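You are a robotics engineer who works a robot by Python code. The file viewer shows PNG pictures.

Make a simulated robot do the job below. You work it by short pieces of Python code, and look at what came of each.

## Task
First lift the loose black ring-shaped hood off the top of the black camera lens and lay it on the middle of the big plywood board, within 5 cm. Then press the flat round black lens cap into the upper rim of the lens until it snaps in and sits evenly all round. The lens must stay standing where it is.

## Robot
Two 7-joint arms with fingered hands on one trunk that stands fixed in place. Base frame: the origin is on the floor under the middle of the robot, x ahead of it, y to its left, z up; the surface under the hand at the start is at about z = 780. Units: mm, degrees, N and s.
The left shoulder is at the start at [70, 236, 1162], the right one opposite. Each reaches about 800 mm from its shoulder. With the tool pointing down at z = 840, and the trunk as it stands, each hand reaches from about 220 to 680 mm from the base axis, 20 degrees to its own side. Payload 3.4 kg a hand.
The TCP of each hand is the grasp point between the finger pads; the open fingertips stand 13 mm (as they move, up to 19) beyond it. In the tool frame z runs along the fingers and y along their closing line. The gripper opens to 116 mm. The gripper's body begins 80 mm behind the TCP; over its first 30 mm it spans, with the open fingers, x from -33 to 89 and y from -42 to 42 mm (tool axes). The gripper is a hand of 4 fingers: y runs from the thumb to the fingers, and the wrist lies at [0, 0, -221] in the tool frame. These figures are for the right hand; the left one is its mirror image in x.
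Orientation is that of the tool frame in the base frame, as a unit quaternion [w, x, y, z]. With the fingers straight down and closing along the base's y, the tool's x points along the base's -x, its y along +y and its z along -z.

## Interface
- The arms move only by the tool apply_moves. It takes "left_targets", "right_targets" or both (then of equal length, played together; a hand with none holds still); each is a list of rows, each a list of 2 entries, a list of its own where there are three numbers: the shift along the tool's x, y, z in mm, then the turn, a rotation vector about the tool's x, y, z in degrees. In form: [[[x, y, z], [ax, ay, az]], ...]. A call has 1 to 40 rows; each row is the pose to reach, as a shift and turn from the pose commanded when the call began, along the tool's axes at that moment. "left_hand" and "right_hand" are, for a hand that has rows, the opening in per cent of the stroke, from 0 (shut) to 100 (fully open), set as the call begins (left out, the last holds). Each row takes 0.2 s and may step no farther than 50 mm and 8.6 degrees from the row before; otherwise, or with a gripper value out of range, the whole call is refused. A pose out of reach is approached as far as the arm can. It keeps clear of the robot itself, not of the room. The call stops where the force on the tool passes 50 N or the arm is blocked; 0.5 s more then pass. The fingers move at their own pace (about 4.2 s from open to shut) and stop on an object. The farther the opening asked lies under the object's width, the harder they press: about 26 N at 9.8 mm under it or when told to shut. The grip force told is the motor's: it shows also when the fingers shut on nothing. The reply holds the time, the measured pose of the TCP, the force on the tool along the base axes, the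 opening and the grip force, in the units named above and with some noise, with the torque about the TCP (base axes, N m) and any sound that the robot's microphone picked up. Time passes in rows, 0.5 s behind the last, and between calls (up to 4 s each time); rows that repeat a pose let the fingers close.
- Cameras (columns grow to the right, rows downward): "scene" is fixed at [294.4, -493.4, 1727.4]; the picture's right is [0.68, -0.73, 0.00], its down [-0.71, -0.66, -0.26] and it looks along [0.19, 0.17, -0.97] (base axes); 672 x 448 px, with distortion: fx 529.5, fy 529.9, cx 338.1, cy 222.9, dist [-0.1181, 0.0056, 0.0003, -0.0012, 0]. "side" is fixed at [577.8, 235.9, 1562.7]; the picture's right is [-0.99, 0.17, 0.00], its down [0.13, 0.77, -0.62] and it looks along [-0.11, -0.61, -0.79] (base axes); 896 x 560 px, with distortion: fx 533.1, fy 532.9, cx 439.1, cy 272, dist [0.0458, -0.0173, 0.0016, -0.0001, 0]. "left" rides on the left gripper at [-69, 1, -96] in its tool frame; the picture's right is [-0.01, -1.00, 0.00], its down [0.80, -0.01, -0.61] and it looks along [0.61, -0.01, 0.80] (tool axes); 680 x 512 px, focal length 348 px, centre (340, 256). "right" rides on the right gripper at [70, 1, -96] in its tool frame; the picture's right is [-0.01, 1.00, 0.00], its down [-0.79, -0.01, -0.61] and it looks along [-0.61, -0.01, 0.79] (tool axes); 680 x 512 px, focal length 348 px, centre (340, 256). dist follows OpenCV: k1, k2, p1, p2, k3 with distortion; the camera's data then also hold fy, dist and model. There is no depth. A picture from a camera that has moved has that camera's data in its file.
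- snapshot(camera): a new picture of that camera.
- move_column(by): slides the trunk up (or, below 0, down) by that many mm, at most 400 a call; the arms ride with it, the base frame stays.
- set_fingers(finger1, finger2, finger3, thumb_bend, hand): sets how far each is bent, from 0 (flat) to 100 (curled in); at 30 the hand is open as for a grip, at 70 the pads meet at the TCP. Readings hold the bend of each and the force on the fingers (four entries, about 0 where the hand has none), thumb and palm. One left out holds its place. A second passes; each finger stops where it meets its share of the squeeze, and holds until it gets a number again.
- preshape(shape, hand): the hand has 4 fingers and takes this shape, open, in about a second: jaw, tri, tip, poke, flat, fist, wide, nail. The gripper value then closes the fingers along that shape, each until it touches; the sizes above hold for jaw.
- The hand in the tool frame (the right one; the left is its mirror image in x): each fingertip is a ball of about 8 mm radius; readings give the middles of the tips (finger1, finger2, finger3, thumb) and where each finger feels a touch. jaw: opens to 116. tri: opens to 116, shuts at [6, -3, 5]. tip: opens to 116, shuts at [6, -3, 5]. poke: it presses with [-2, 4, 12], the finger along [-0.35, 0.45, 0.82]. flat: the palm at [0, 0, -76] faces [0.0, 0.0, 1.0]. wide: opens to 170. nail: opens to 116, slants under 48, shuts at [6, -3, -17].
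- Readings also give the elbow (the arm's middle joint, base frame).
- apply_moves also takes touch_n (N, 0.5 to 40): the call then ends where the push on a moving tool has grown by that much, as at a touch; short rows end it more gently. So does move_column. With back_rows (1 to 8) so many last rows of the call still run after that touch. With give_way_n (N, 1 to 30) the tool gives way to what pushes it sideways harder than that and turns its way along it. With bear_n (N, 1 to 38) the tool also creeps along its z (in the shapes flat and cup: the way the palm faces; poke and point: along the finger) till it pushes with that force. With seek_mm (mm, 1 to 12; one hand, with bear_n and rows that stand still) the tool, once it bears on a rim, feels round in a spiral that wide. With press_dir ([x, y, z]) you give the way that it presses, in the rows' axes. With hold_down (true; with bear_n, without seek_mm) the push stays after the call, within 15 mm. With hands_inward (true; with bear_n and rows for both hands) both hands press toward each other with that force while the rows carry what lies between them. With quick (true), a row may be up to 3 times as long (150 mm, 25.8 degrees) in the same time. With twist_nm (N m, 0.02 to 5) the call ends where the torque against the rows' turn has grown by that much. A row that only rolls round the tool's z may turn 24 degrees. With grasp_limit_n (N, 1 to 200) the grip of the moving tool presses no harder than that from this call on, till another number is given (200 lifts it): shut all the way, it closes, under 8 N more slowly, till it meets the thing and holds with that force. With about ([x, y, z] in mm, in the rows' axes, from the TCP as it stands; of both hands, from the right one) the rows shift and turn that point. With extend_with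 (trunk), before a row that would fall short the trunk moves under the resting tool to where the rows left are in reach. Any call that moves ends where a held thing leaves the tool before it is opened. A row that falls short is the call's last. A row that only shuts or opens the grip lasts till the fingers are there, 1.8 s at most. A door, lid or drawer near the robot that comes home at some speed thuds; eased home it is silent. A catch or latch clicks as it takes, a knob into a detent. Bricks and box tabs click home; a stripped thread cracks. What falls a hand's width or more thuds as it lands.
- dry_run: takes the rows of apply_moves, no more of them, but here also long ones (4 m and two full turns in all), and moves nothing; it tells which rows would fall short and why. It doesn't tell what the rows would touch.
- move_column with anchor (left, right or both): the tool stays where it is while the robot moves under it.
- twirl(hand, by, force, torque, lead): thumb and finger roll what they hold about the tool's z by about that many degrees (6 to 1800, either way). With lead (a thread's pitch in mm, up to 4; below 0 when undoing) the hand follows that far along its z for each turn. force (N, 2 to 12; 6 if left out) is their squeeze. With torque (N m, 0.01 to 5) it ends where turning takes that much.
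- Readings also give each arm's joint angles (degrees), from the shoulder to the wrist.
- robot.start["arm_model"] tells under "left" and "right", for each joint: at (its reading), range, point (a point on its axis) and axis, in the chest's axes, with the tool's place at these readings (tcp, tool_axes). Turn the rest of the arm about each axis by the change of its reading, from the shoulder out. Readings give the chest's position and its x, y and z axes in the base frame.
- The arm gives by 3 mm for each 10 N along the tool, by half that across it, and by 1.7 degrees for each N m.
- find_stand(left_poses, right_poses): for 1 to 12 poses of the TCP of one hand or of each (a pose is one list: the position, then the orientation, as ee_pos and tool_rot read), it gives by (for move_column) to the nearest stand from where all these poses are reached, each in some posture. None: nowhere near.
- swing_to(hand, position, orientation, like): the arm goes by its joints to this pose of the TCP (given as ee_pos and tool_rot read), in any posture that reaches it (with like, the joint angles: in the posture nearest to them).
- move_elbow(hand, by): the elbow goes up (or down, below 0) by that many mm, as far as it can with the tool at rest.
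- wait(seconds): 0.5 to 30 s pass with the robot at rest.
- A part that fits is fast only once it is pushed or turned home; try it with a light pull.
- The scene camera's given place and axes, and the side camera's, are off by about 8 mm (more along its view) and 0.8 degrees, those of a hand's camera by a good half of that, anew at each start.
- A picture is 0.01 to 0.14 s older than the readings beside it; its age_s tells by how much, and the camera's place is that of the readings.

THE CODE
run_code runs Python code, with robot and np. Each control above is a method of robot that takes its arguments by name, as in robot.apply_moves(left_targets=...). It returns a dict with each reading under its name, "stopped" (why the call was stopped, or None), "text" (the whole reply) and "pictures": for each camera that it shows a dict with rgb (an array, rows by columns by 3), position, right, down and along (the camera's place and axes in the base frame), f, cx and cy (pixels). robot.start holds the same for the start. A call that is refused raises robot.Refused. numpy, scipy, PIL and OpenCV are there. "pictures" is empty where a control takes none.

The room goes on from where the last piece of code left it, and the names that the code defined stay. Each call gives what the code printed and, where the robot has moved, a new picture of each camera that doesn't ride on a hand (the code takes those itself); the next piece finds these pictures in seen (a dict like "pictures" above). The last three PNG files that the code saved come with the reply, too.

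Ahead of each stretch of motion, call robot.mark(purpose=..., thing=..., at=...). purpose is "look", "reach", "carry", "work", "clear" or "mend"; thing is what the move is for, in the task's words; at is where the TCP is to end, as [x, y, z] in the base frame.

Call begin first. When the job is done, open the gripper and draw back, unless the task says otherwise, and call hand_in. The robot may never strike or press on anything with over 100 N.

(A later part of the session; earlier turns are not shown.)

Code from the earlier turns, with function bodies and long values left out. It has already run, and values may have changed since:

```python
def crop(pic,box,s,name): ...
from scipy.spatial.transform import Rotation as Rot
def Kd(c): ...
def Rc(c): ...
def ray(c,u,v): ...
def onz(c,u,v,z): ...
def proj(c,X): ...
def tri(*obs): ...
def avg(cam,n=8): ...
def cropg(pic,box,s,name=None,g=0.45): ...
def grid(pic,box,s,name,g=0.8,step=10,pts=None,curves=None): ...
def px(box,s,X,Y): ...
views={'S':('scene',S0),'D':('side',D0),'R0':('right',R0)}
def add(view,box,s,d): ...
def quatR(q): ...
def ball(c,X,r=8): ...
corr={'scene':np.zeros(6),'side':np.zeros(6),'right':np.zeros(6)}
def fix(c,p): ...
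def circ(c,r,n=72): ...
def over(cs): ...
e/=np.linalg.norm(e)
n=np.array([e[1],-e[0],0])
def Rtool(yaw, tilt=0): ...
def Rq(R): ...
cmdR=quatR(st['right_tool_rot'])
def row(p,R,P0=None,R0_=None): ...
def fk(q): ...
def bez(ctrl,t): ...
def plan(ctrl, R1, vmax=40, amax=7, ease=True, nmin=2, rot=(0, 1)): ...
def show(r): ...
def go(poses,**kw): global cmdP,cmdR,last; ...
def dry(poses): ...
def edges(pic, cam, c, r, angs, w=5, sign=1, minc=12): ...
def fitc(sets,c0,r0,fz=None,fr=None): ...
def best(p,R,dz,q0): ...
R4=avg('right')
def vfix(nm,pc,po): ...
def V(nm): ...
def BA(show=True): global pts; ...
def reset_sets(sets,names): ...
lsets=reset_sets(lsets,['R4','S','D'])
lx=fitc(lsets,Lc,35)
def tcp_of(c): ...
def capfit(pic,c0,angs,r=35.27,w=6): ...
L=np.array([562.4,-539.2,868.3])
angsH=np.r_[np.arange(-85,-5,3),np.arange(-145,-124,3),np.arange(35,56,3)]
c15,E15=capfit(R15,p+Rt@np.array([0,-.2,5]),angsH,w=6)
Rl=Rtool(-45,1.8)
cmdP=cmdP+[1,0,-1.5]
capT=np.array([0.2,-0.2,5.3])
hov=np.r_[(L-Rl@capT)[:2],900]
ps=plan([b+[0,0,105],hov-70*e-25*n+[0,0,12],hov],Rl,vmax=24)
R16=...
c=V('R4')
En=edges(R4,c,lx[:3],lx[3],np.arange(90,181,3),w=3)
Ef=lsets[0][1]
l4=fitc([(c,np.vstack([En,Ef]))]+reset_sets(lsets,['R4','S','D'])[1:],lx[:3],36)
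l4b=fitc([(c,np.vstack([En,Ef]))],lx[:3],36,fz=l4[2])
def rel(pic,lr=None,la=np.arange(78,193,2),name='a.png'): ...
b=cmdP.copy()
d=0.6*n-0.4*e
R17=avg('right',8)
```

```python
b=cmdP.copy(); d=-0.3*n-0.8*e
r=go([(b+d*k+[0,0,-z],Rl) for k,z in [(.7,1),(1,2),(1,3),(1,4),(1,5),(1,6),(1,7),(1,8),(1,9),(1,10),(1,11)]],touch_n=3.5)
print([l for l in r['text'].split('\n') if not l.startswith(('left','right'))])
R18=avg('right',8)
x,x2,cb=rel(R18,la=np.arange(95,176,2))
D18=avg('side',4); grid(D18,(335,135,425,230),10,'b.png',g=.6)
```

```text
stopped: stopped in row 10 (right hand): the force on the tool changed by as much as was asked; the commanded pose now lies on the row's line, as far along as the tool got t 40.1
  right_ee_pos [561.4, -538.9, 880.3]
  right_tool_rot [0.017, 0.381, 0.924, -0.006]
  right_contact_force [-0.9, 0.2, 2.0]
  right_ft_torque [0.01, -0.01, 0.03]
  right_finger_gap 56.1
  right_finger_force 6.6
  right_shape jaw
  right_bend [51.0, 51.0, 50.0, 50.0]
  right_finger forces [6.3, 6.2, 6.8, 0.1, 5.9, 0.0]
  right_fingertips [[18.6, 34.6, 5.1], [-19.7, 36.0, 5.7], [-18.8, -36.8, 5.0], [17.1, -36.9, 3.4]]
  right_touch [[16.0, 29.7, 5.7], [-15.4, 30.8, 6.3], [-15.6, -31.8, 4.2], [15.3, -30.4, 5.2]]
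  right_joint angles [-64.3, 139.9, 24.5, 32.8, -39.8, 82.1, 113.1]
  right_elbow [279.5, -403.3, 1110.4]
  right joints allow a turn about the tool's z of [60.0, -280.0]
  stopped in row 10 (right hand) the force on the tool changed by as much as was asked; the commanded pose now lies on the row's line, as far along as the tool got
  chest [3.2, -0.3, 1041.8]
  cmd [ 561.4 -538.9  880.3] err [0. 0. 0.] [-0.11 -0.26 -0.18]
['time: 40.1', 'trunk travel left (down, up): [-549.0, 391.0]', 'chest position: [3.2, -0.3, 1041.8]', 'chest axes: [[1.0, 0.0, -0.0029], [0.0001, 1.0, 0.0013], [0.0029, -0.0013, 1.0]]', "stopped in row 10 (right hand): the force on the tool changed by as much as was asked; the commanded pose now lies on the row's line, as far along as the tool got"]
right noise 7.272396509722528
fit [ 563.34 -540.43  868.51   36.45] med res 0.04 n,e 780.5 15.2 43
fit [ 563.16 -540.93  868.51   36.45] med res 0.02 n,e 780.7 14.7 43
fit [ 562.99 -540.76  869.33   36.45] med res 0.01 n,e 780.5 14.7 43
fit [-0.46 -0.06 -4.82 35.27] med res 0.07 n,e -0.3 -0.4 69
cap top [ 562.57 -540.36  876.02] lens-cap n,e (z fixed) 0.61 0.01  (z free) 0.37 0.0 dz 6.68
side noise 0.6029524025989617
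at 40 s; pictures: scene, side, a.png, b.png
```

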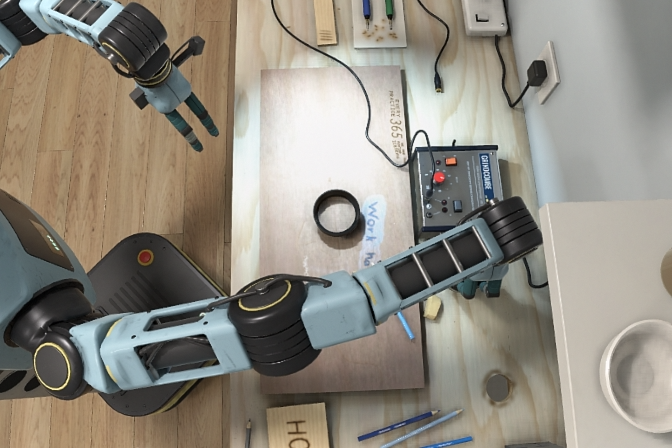

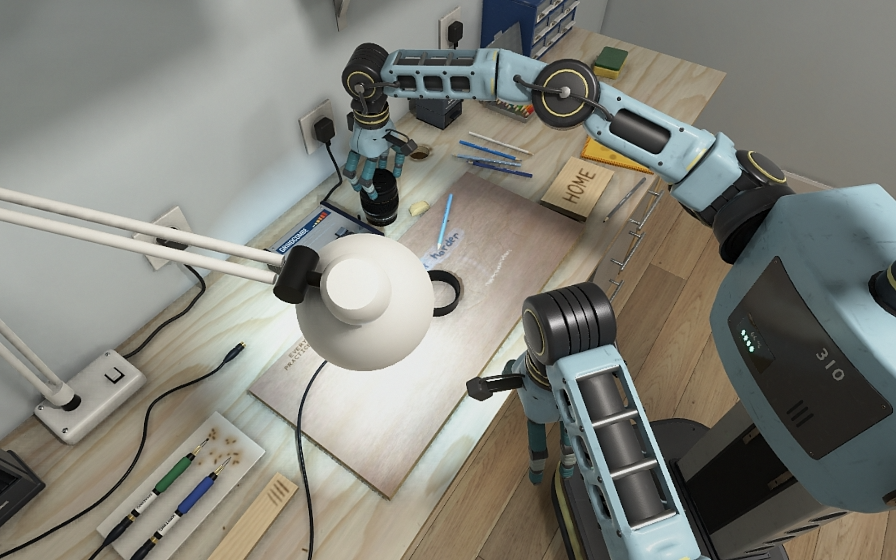

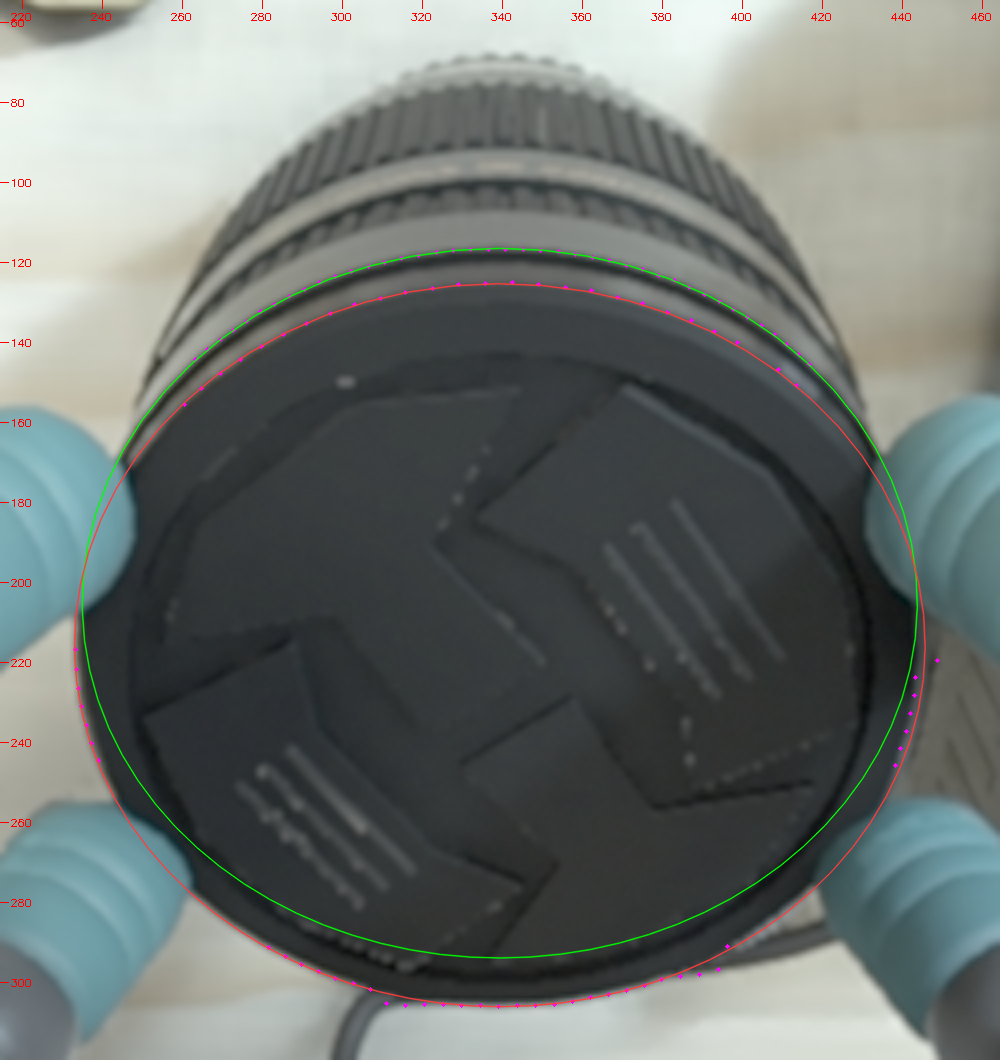

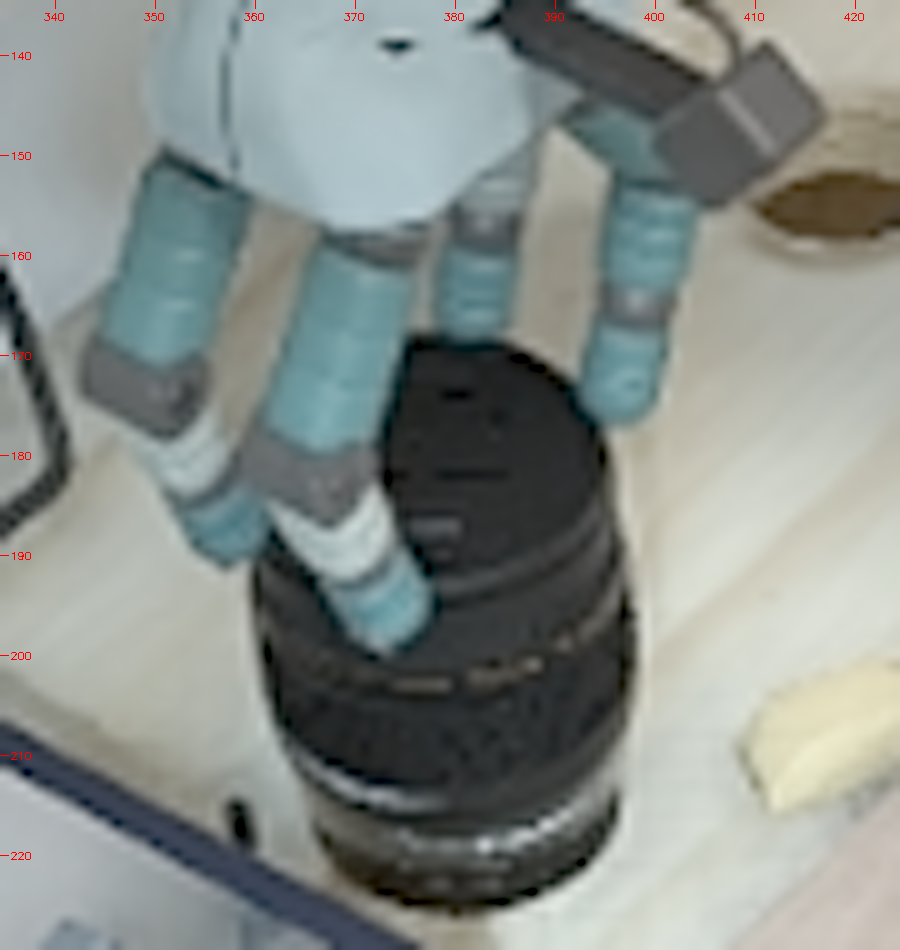

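```python
robot.mark(purpose='work',thing='black lens cap',at=[562.0,-539.5,885.])
r=go([(cmdP,cmdR)],right_hand=60)
R19=avg('right',6)
x,x2,cb=rel(R19,la=np.arange(95,176,2))
Rp=Rtool(-45,1.0)
ps=plan([cmdP+[0,0,15]+0.5*n],Rp,vmax=8)
d=robot.dry_run(right_targets=[row(p,R) for p,R in ps+[(cmdP+[0,0,-3]+0.5*n,Rp)]])['text']; print(d)
if d.startswith('every') and np.linalg.norm((x[:3]-cb)[:2])<1.5:
    r=go(ps)
    R20=avg('right',6)
    grid(R20,(190,40,490,330),4,'b.png',g=.55,step=20)
    D20=avg('side',6); grid(D20,(335,135,425,230),10,'c.png',g=.6)
```

```text
stopped: None t 41.1
  left_mean force [-0.11, 0.09, -0.24]
  right_ee_pos [560.8, -538.7, 879.6]
  right_tool_rot [0.016, 0.382, 0.924, -0.006]
  right_contact_force [0.1, -1.3, 0.3]
  right_mean force [-0.46, 0.06, 0.95]
  right_ft_torque [-0.01, -0.05, 0.0]
  right_finger_gap 68.9
  right_finger_force 0.1
  right_shape jaw
  right_bend [46.0, 46.0, 46.0, 47.0]
  right_finger forces [0.0, 0.0, 0.0, 0.0, 0.0, 0.0]
  right_fingertips [[19.0, 43.9, 4.6], [-18.8, 43.3, 5.0], [-19.0, -43.0, 4.3], [17.8, -42.3, 4.6]]
  right_joint angles [-64.3, 139.9, 24.4, 32.9, -39.8, 82.0, 113.2]
  right_elbow [279.5, -403.3, 1110.4]
  right joints allow a turn about the tool's z of [60.0, -280.0]
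  chest [3.5, -0.6, 1041.8]
  cmd [ 561.4 -538.9  880.3] err [-0.6  0.2 -0.7] [-0.07 -0.16 -0.08]
right noise 5.712150274435931
fit [ 563.32 -540.42  868.51   36.45] med res 0.01 n,e 780.5 15.2 43
fit [ 563.32 -540.43  868.51   36.45] med res 0.02 n,e 780.5 15.2 43
fit [ 563.21 -540.32  869.07   36.45] med res 0.02 n,e 780.3 15.2 43
fit [-0.67  0.13 -3.89 35.27] med res 0.04 n,e -0.6 -0.4 72
cap top [ 562.84 -539.77  875.78] lens-cap n,e (z fixed) 0.62 -0.13  (z free) 0.46 -0.13 dz 6.71
every row is in reach
right fingertips at the last pose, as now bent (base frame): [[578.0, -496.0, 872.0], [605.0, -522.0, 872.0], [545.0, -584.0, 872.0], [518.0, -558.0, 872.0]]
stopped: None t 42.2
  right_ee_pos [560.4, -540.1, 894.7]
  right_tool_rot [0.011, 0.381, 0.924, -0.004]
  right_contact_force [-0.1, -0.3, -0.3]
  right_ft_torque [-0.02, 0.01, -0.01]
  right_finger_gap 69.2
  right_finger_force 0.0
  right_shape jaw
  right_bend [46.0, 46.0, 46.0, 47.0]
  right_finger forces [0.0, 0.1, 0.1, 0.0, 0.0, 0.0]
  right_fingertips [[19.0, 43.9, 4.6], [-18.8, 43.3, 5.0], [-19.0, -43.0, 4.3], [17.8, -42.3, 4.6]]
  right_joint angles [-65.1, 141.1, 24.9, 28.5, -38.9, 85.6, 111.6]
  right_elbow [281.7, -395.0, 1110.4]
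  right joints allow a turn about the tool's z of [60.0, -280.0]
  chest [3.5, -0.6, 1041.8]
  cmd [ 561.8 -539.3  895.3] err [-1.4 -0.8 -0.6] [-0.06 -0.34 -0.18]
right noise 4.941116259229634
side noise 0.6632857716810928
at 42 s; pictures: scene, side, a.png, b.png, c.png
```

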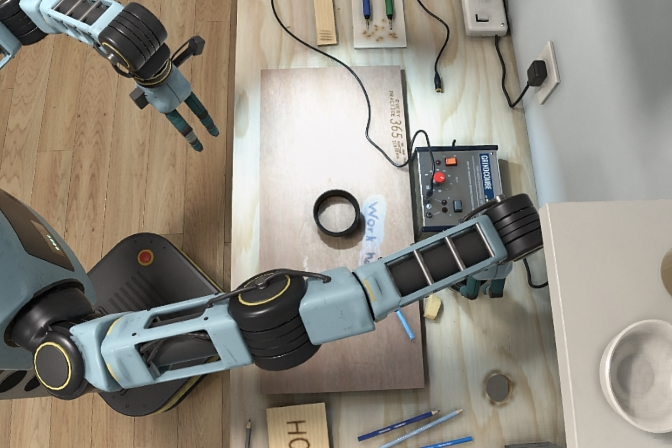

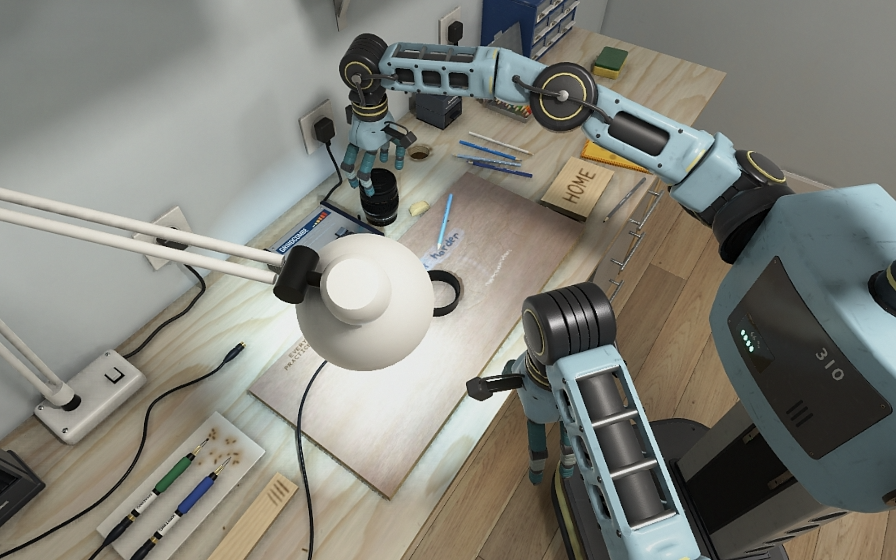

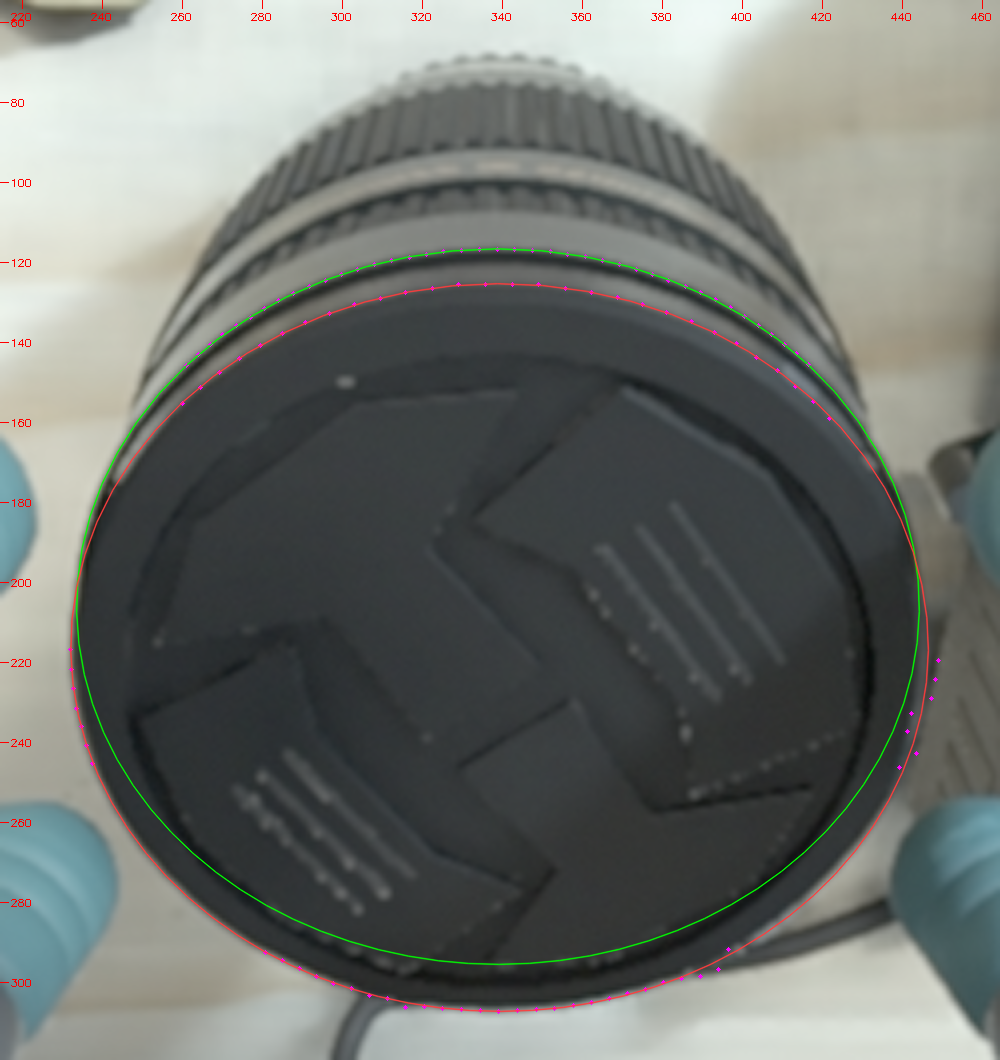

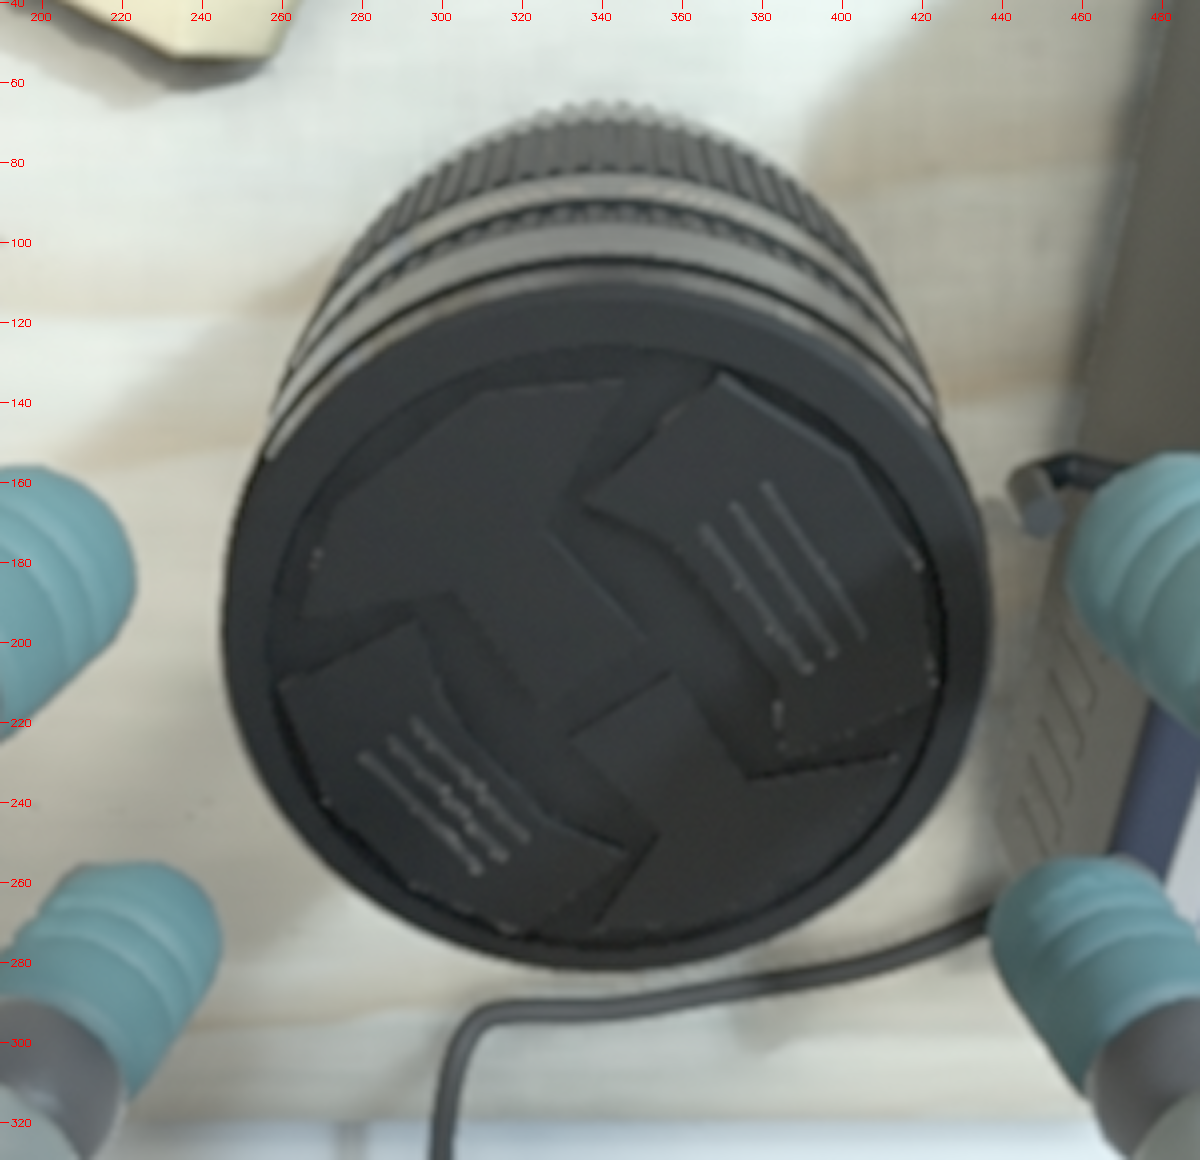

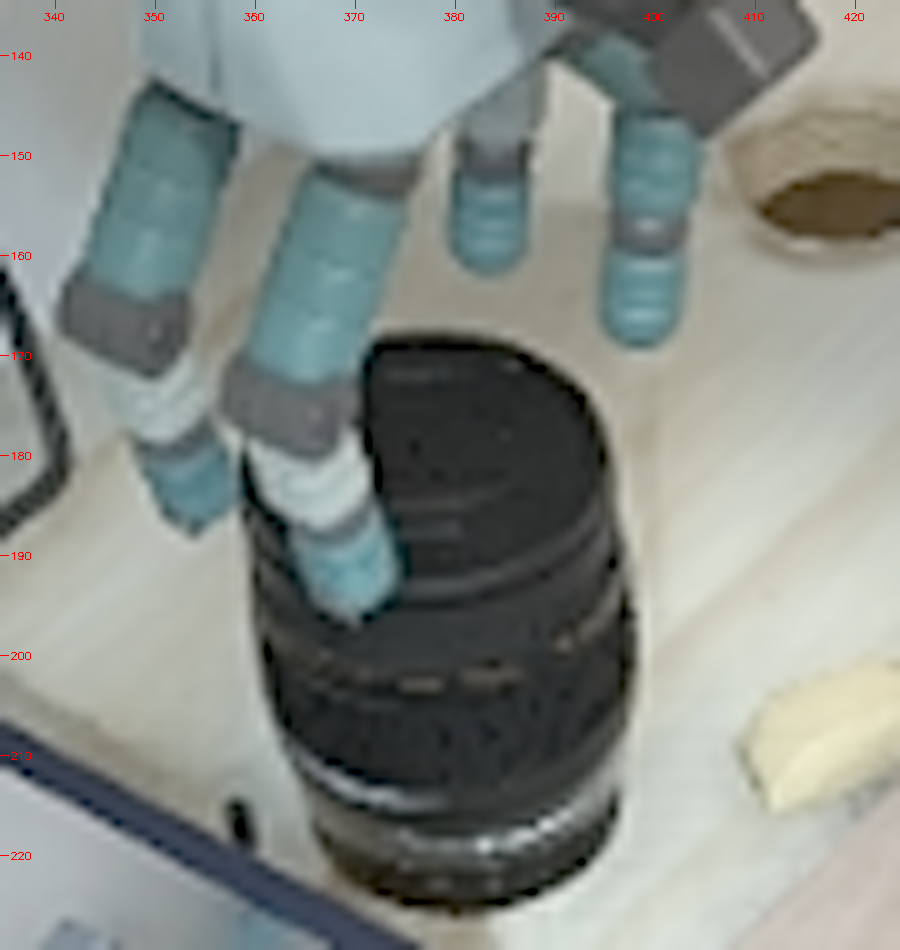

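```python
angF=np.r_[np.arange(-175,-55,3),np.arange(15,70,3),np.arange(85,186,3)]
def seat(pic,name=None,box=(190,40,490,330),s=4,c0=None):
    c=fix(pic,corr['right']);p,Rt=tcp_of(pic)
    y=np.array([562.8,-540,875.]) if c0 is None else np.array(c0,float)
    for w,an in ((7,np.arange(-175,-55,3)),(2.5,angF),(2,angF)):
        Ec=edges(pic,c,y[:3],35.27,an,w=w);y=fitc([(c,Ec)],y[:3],35.27,fr=35.27)
    x=y[:3]-[0,0,6]
    for w in (2.2,1.2):
        E=edges(pic,c,x[:3],36.45,np.arange(88,183,2),w=w);x=fitc([(c,E)],x[:3],36.45,fr=36.45)
    print('cap-lens n,e,z',((y[:3]-x[:3])@n).round(2),((y[:3]-x[:3])@e).round(2),(y[2]-x[2]).round(2),' cap in tool',(Rt.T@(y[:3]-p)).round(2))
    if name: grid(pic,box,s,name,g=.55,step=20,pts=np.vstack([E,Ec]))
    return x,y
x20,y20=seat(R20)
p,Rt=tcp_of(R20); d=y20[:3]-(p+Rt@np.array([0,0,13.])); d[2]=0; d+=0.5*n; print(d)
b=cmdP.copy()
r=go([(b+d*k+[0,0,z],Rp) for k,z in [(.2,1.5),(.4,3),(.6,3.5),(.8,3.5),(1,3.5),(1,3),(1,2.5),(1,2),(1,1),(1,0),(1,-1)]],right_hand=13,grasp_limit_n=200)
R21=avg('right',4)
grid(R21,(190,40,490,330),3,'a.png',g=.55,step=20)
```

```text
fit [ 560.29 -535.67  881.22   35.27] med res 0.1 n,e 775.0 16.4 42
fit [ 560.07 -535.79  881.03   35.27] med res 0.21 n,e 774.9 16.2 73
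fit [ 560.05 -535.67  881.18   35.27] med res 0.2 n,e 774.8 16.2 72
fit [ 560.14 -536.81  869.1    36.45] med res 0.15 n,e 775.7 15.5 31
fit [ 560.3  -537.43  865.53   36.45] med res 0.08 n,e 776.2 15.2 47
cap-lens n,e,z -1.42 1.07 15.65  cap in tool [ 4.53  1.92 12.66]
[-1.50613266  4.21051187  0.        ]
stopped: None t 44.7
  right_ee_pos [560.0, -535.9, 892.7]
  right_tool_rot [0.011, 0.381, 0.924, -0.004]
  right_contact_force [0.2, -0.4, -0.2]
  right_ft_torque [-0.02, 0.0, 0.0]
  right_finger_gap 13.6
  right_finger_force 0.1
  right_shape jaw
  right_bend [65.0, 65.0, 65.0, 66.0]
  right_finger forces [0.1, 0.0, 0.0, 0.0, 0.0, 0.0]
  right_fingertips [[18.7, 16.1, 4.7], [-19.1, 14.7, 5.2], [-19.2, -14.6, 5.4], [18.3, -15.1, 5.5]]
  right_joint angles [-63.5, 140.8, 24.3, 31.5, -39.3, 84.5, 112.9]
  right_elbow [276.7, -399.2, 1115.7]
  right joints allow a turn about the tool's z of [60.0, -280.0]
  chest [3.6, -0.6, 1041.8]
  cmd [ 560.2 -535.   894.3] err [-0.2 -0.9 -1.6] [-0.06 -0.34 -0.18]
right noise 2.4405878861693053
at 45 s; pictures: scene, side, a.png
```

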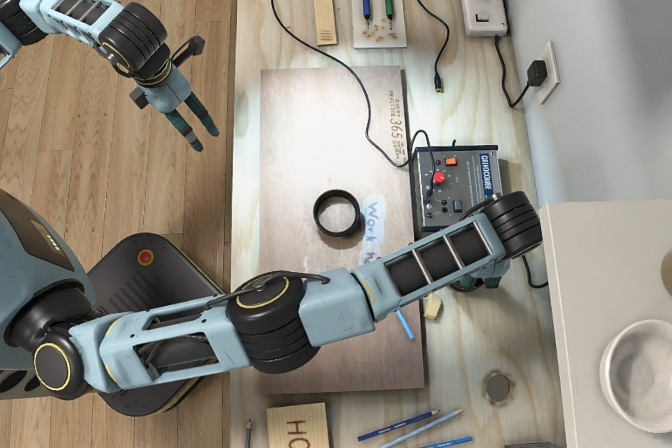

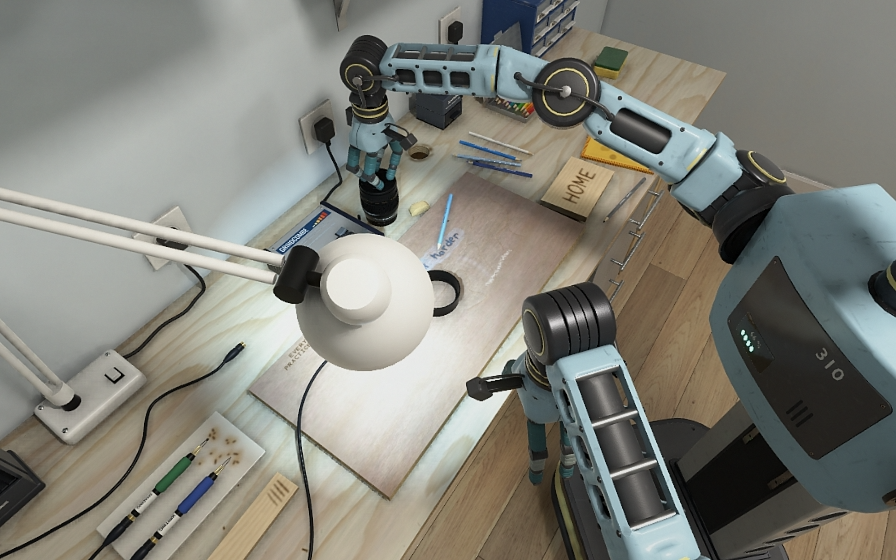

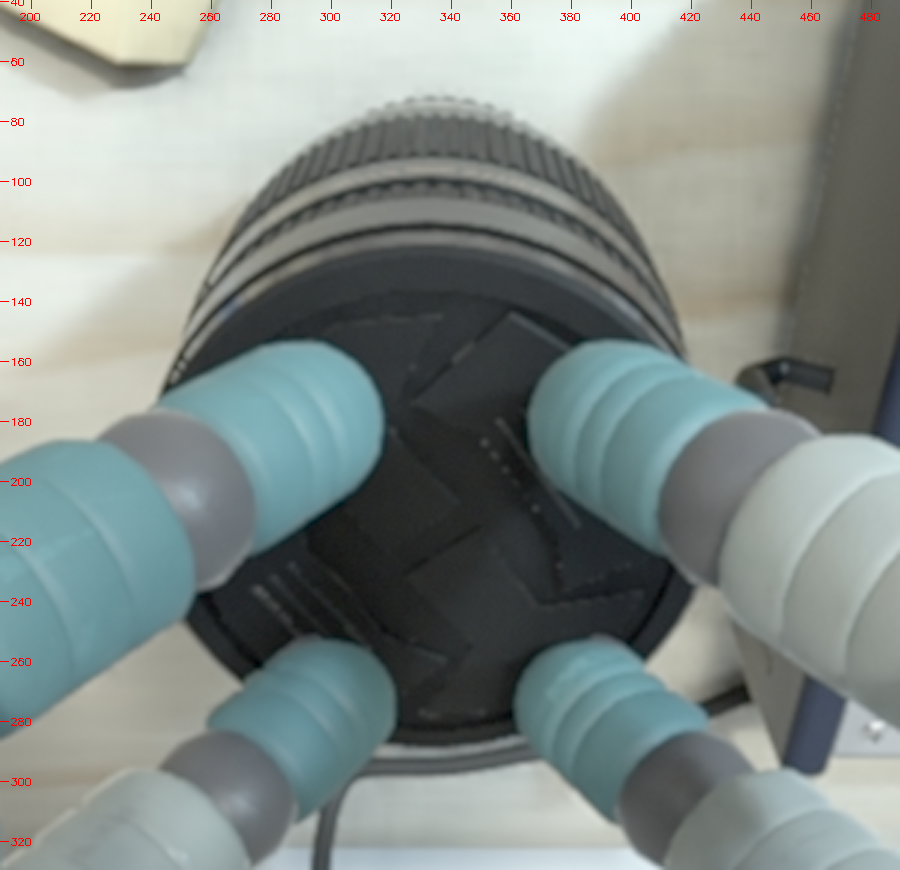

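```python
def seat(pic,seed,name=None,box=(190,40,490,330),s=3,angs=angF,la=np.arange(88,183,2)):
    c=fix(pic,corr['right']);p,Rt=tcp_of(pic)
    y=fitc([(c,np.array(seed,float))],np.array([562.8,-540,875.]),35.27,fr=35.27)
    for w in (2,1.5):
        Ec=edges(pic,c,y[:3],35.27,angs,w=w);y=fitc([(c,Ec)],y[:3],35.27,fr=35.27)
    x=y[:3]-[0,0,5]
    for w in (2,1.2):
        E=edges(pic,c,x[:3],36.45,la,w=w);x=fitc([(c,E)],x[:3],36.45,fr=36.45)
    print('cap-lens n,e,z',((y[:3]-x[:3])@n).round(2),((y[:3]-x[:3])@e).round(2),(y[2]-x[2]).round(2),' cap in tool',(Rt.T@(y[:3]-p)).round(2))
    if name: grid(pic,box,s,name,g=.55,step=20,pts=np.vstack([E,Ec]))
    return x,y
x20,y20=seat(R20,[(245,197),(342,109.5),(341,281.5),(437,197)],'a.png')
x21,y21=seat(R21,[(334,121.5),(334,287.5),(260,255),(412,250),(280,138)],'b.png',angs=np.r_[np.arange(-102,-90,2),np.arange(-55,-33,2),np.arange(3,16,2),np.arange(100,170,3)],la=np.arange(95,176,2))
p,Rt=tcp_of(R21); d=y21[:3]-(p+Rt@np.array([0,0,13.])); print(d,d@n,d@e)
```

```text
fit [ 561.8  -539.83  875.04   35.27] med res 0.29 n,e 779.0 14.5 6
fit [ 561.52 -539.6   875.86   35.27] med res 0.22 n,e 778.6 14.5 94
fit [ 561.52 -539.59  875.89   35.27] med res 0.23 n,e 778.6 14.5 95
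fit [ 562.16 -540.12  868.66   36.45] med res 0.02 n,e 779.5 14.6 50
fit [ 562.16 -540.12  868.67   36.45] med res 0.0 n,e 779.4 14.6 50
cap-lens n,e,z -0.83 -0.08 7.22  cap in tool [ 0.84  0.17 18.03]
fit [ 563.11 -540.24  874.36   35.27] med res 0.23 n,e 780.2 15.1 7
fit [ 562.05 -539.32  876.96   35.27] med res 0.08 n,e 778.8 15.1 46
fit [ 561.88 -539.15  877.38   35.27] med res 0.11 n,e 778.6 15.1 47
fit [ 562.7  -540.15  869.38   36.45] med res 0.01 n,e 779.8 14.9 43
fit [ 562.71 -540.16  869.34   36.45] med res 0.0 n,e 779.9 14.9 43
cap-lens n,e,z -1.29 0.13 8.04  cap in tool [-1.76 -2.64 16.62]
[-0.55067079 -3.17072288 -3.5811254 ] 1.849198373875223 -2.6338540717952523
at 45 s; pictures: a.png, b.png
```

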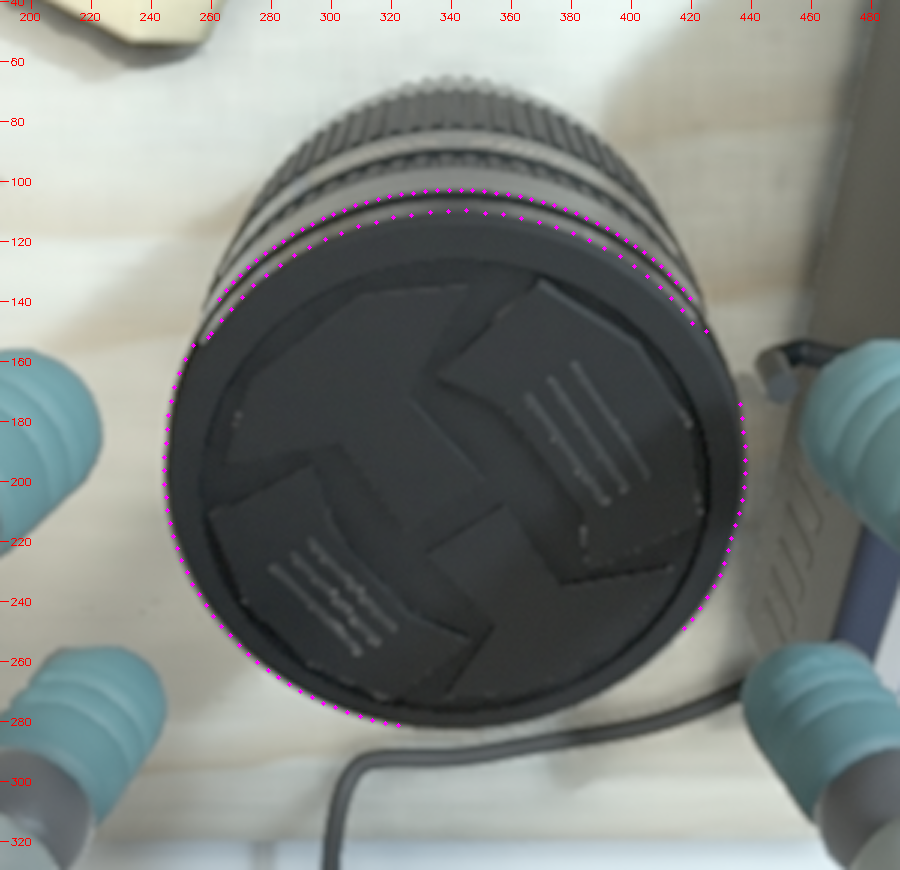

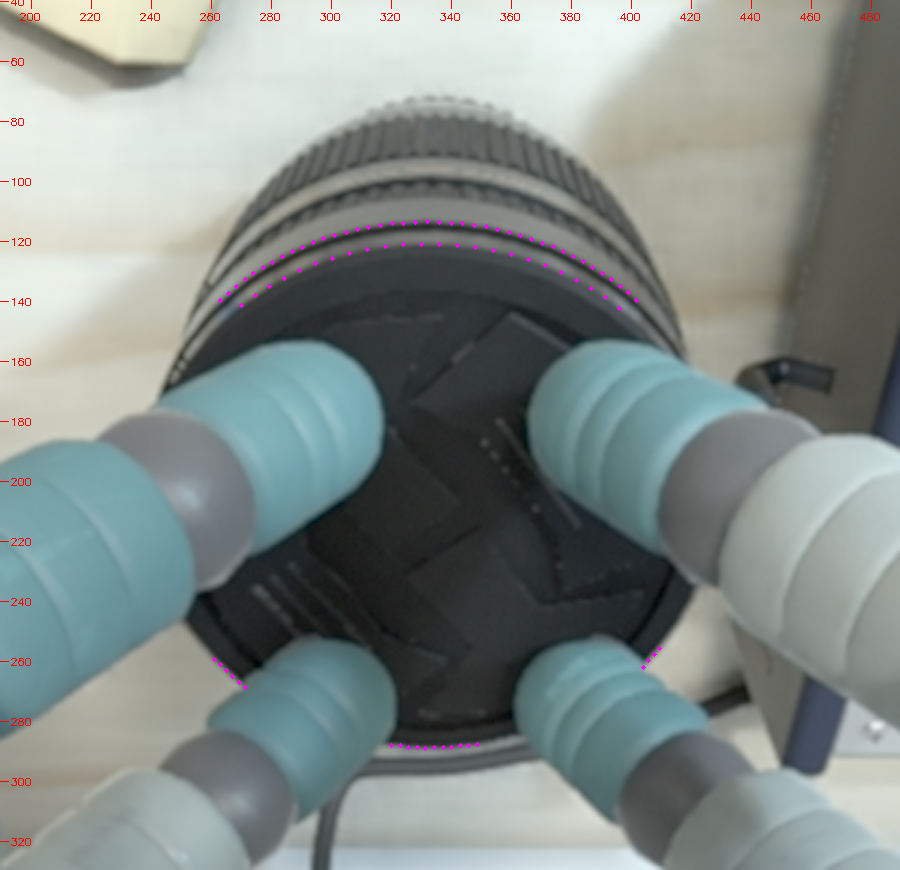

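```python
b=cmdP.copy(); d=2.4*n-2.8*e
r=go([(b+d*k+[0,0,-z],Rp) for k,z in [(.8,.3),(1,1),(1,2),(1,3),(1,4),(1,5),(1,6),(1,7),(1,8)]],touch_n=4)
print([l for l in r['text'].split('\n') if not l.startswith(('left','right'))])
if r['stopped'] and sum(r['right_finger forces'])>0.3:
    pd=[float(v) for v in Rp.T@np.array([0,0,-1.])]
    r=go([(cmdP,cmdR)]*8,bear_n=22,press_dir=pd)
    print([l for l in r['text'].split('\n') if not l.startswith(('left','right'))])
R22=avg('right',6)
grid(R22,(190,40,490,330),4,'a.png',g=.55,step=20)
D22=avg('side',6); grid(D22,(335,135,425,230),10,'b.png',g=.6)
```

```text
stopped: None t 46.7
  right_ee_pos [559.6, -538.0, 889.2]
  right_tool_rot [0.012, 0.381, 0.924, -0.005]
  right_contact_force [-0.7, 0.5, 4.0]
  right_ft_torque [-0.11, 0.0, 0.0]
  right_finger_gap 13.7
  right_finger_force 0.1
  right_shape jaw
  right_bend [65.0, 65.0, 65.0, 66.0]
  right_finger forces [0.0, 0.5, 2.8, 0.0, 0.2, 0.0]
  right_fingertips [[18.7, 16.1, 4.7], [-19.1, 14.7, 5.2], [-19.2, -14.6, 5.4], [18.3, -15.1, 5.5]]
  right_touch [None, [-22.0, 17.2, 13.8], [-19.9, -17.2, 14.1], [16.6, -17.0, 14.0]]
  right_joint angles [-64.0, 140.5, 24.2, 31.5, -39.2, 83.9, 112.6]
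  right_elbow [279.7, -402.6, 1114.1]
  right joints allow a turn about the tool's z of [60.0, -280.0]
  chest [2.9, -0.1, 1041.9]
  cmd [ 560.  -538.7  886.3] err [-0.4  0.7  2.9] [ 0.   -0.49 -0.18]
['time: 46.7', 'trunk travel left (down, up): [-549.0, 391.0]', 'chest position: [2.9, -0.1, 1041.9]', 'chest axes: [[1.0, -0.0001, -0.0026], [0.0001, 1.0, 0.0011], [0.0026, -0.0011, 1.0]]']
right noise 6.366556278161904
side noise 0.663010224568256
at 47 s; pictures: scene, side, a.png, b.png
```

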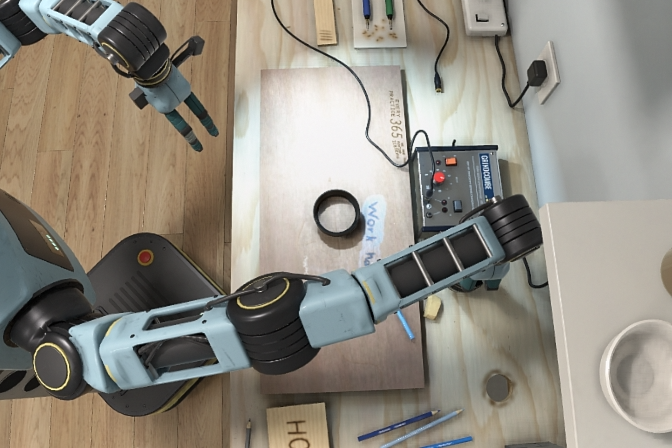

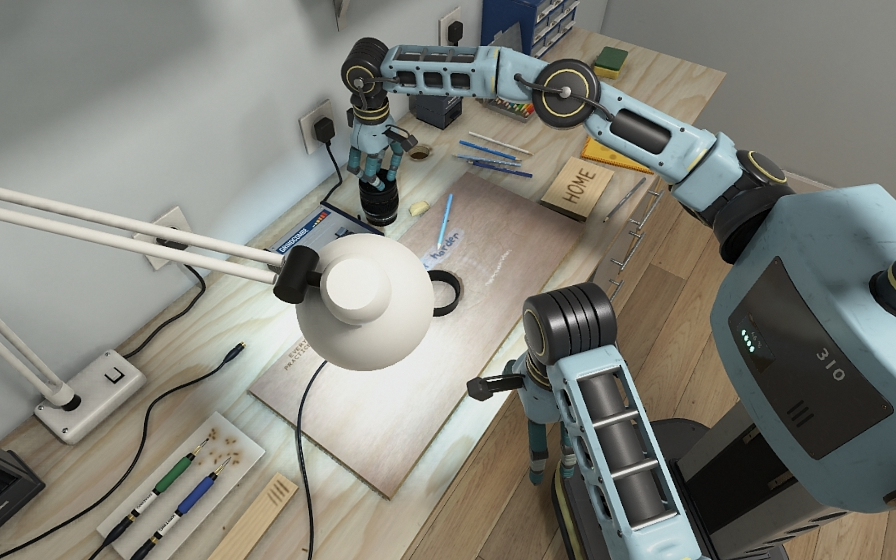

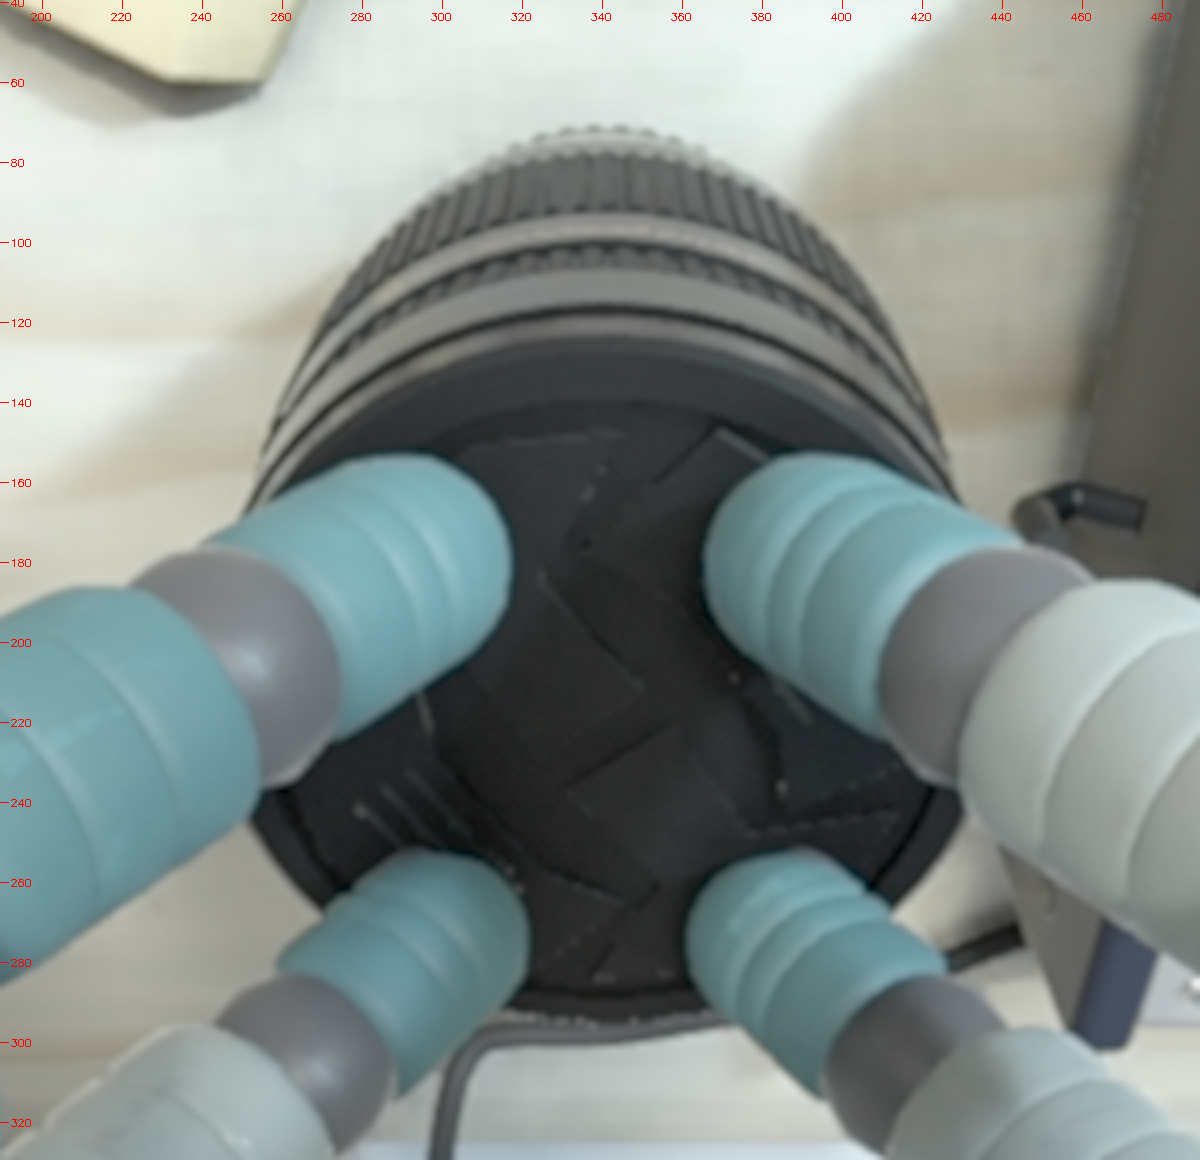

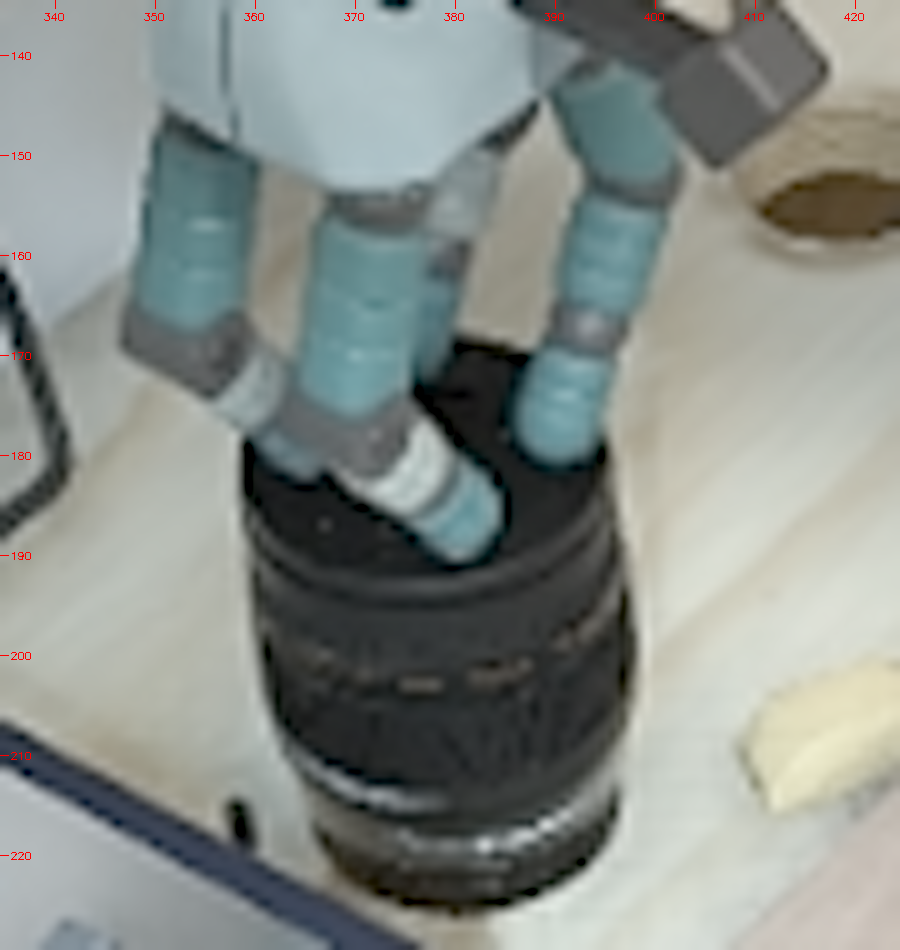

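```python
pd=[float(v) for v in Rp.T@np.array([0,0,-1.])]
r=go([(cmdP,cmdR)]*8,bear_n=22,press_dir=pd)
print([l for l in r['text'].split('\n') if not l.startswith(('left','right'))])
R23=avg('right',6)
grid(R23,(190,40,490,330),4,'a.png',g=.55,step=20)
D23=avg('side',6); grid(D23,(335,135,425,230),10,'b.png',g=.6)
```

```text
stopped: None t 49.0
  left_mean force [0.02, -0.17, 0.21]
  right_ee_pos [557.4, -536.4, 885.4]
  right_tool_rot [0.01, 0.381, 0.924, -0.004]
  right_contact_force [1.6, -3.1, 25.0]
  right_mean force [-0.75, -1.97, 17.57]
  right_ft_torque [0.0, 0.33, 0.03]
  right_finger_gap 15.1
  right_finger_force 0.0
  right_shape jaw
  right_bend [66.0, 66.0, 66.0, 65.0]
  right_finger forces [3.0, 2.7, 2.8, 0.1, 17.0, 0.1]
  right_fingertips [[19.1, 14.1, 3.7], [-18.8, 15.4, 3.8], [-19.5, -14.7, 3.8], [17.9, -13.9, 3.9]]
  right_touch [[19.6, 14.1, 13.2], [-17.3, 16.1, 11.9], [-16.9, -15.5, 13.0], [19.9, -15.0, 12.2]]
  right_joint angles [-65.3, 140.7, 24.3, 30.4, -38.7, 83.9, 112.2]
  right_elbow [280.5, -401.6, 1108.7]
  right joints allow a turn about the tool's z of [60.0, -280.0]
  heard snap
  chest [0.9, 1.2, 1042.5]
  cmd [ 557.4 -536.4  885.4] err [0. 0. 0.] [-0.02 -0.23 -0.18]
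['time: 49.0', 'trunk travel left (down, up): [-549.0, 391.0]', 'chest position: [0.9, 1.2, 1042.5]', 'chest axes: [[1.0, 0.0003, -0.0001], [-0.0003, 1.0, -0.0012], [0.0001, 0.0012, 1.0]]', 'heard: snap']
right noise 3.1421174878642266
side noise 0.6630178968464793
at 49 s; pictures: scene, side, a.png, b.png
```

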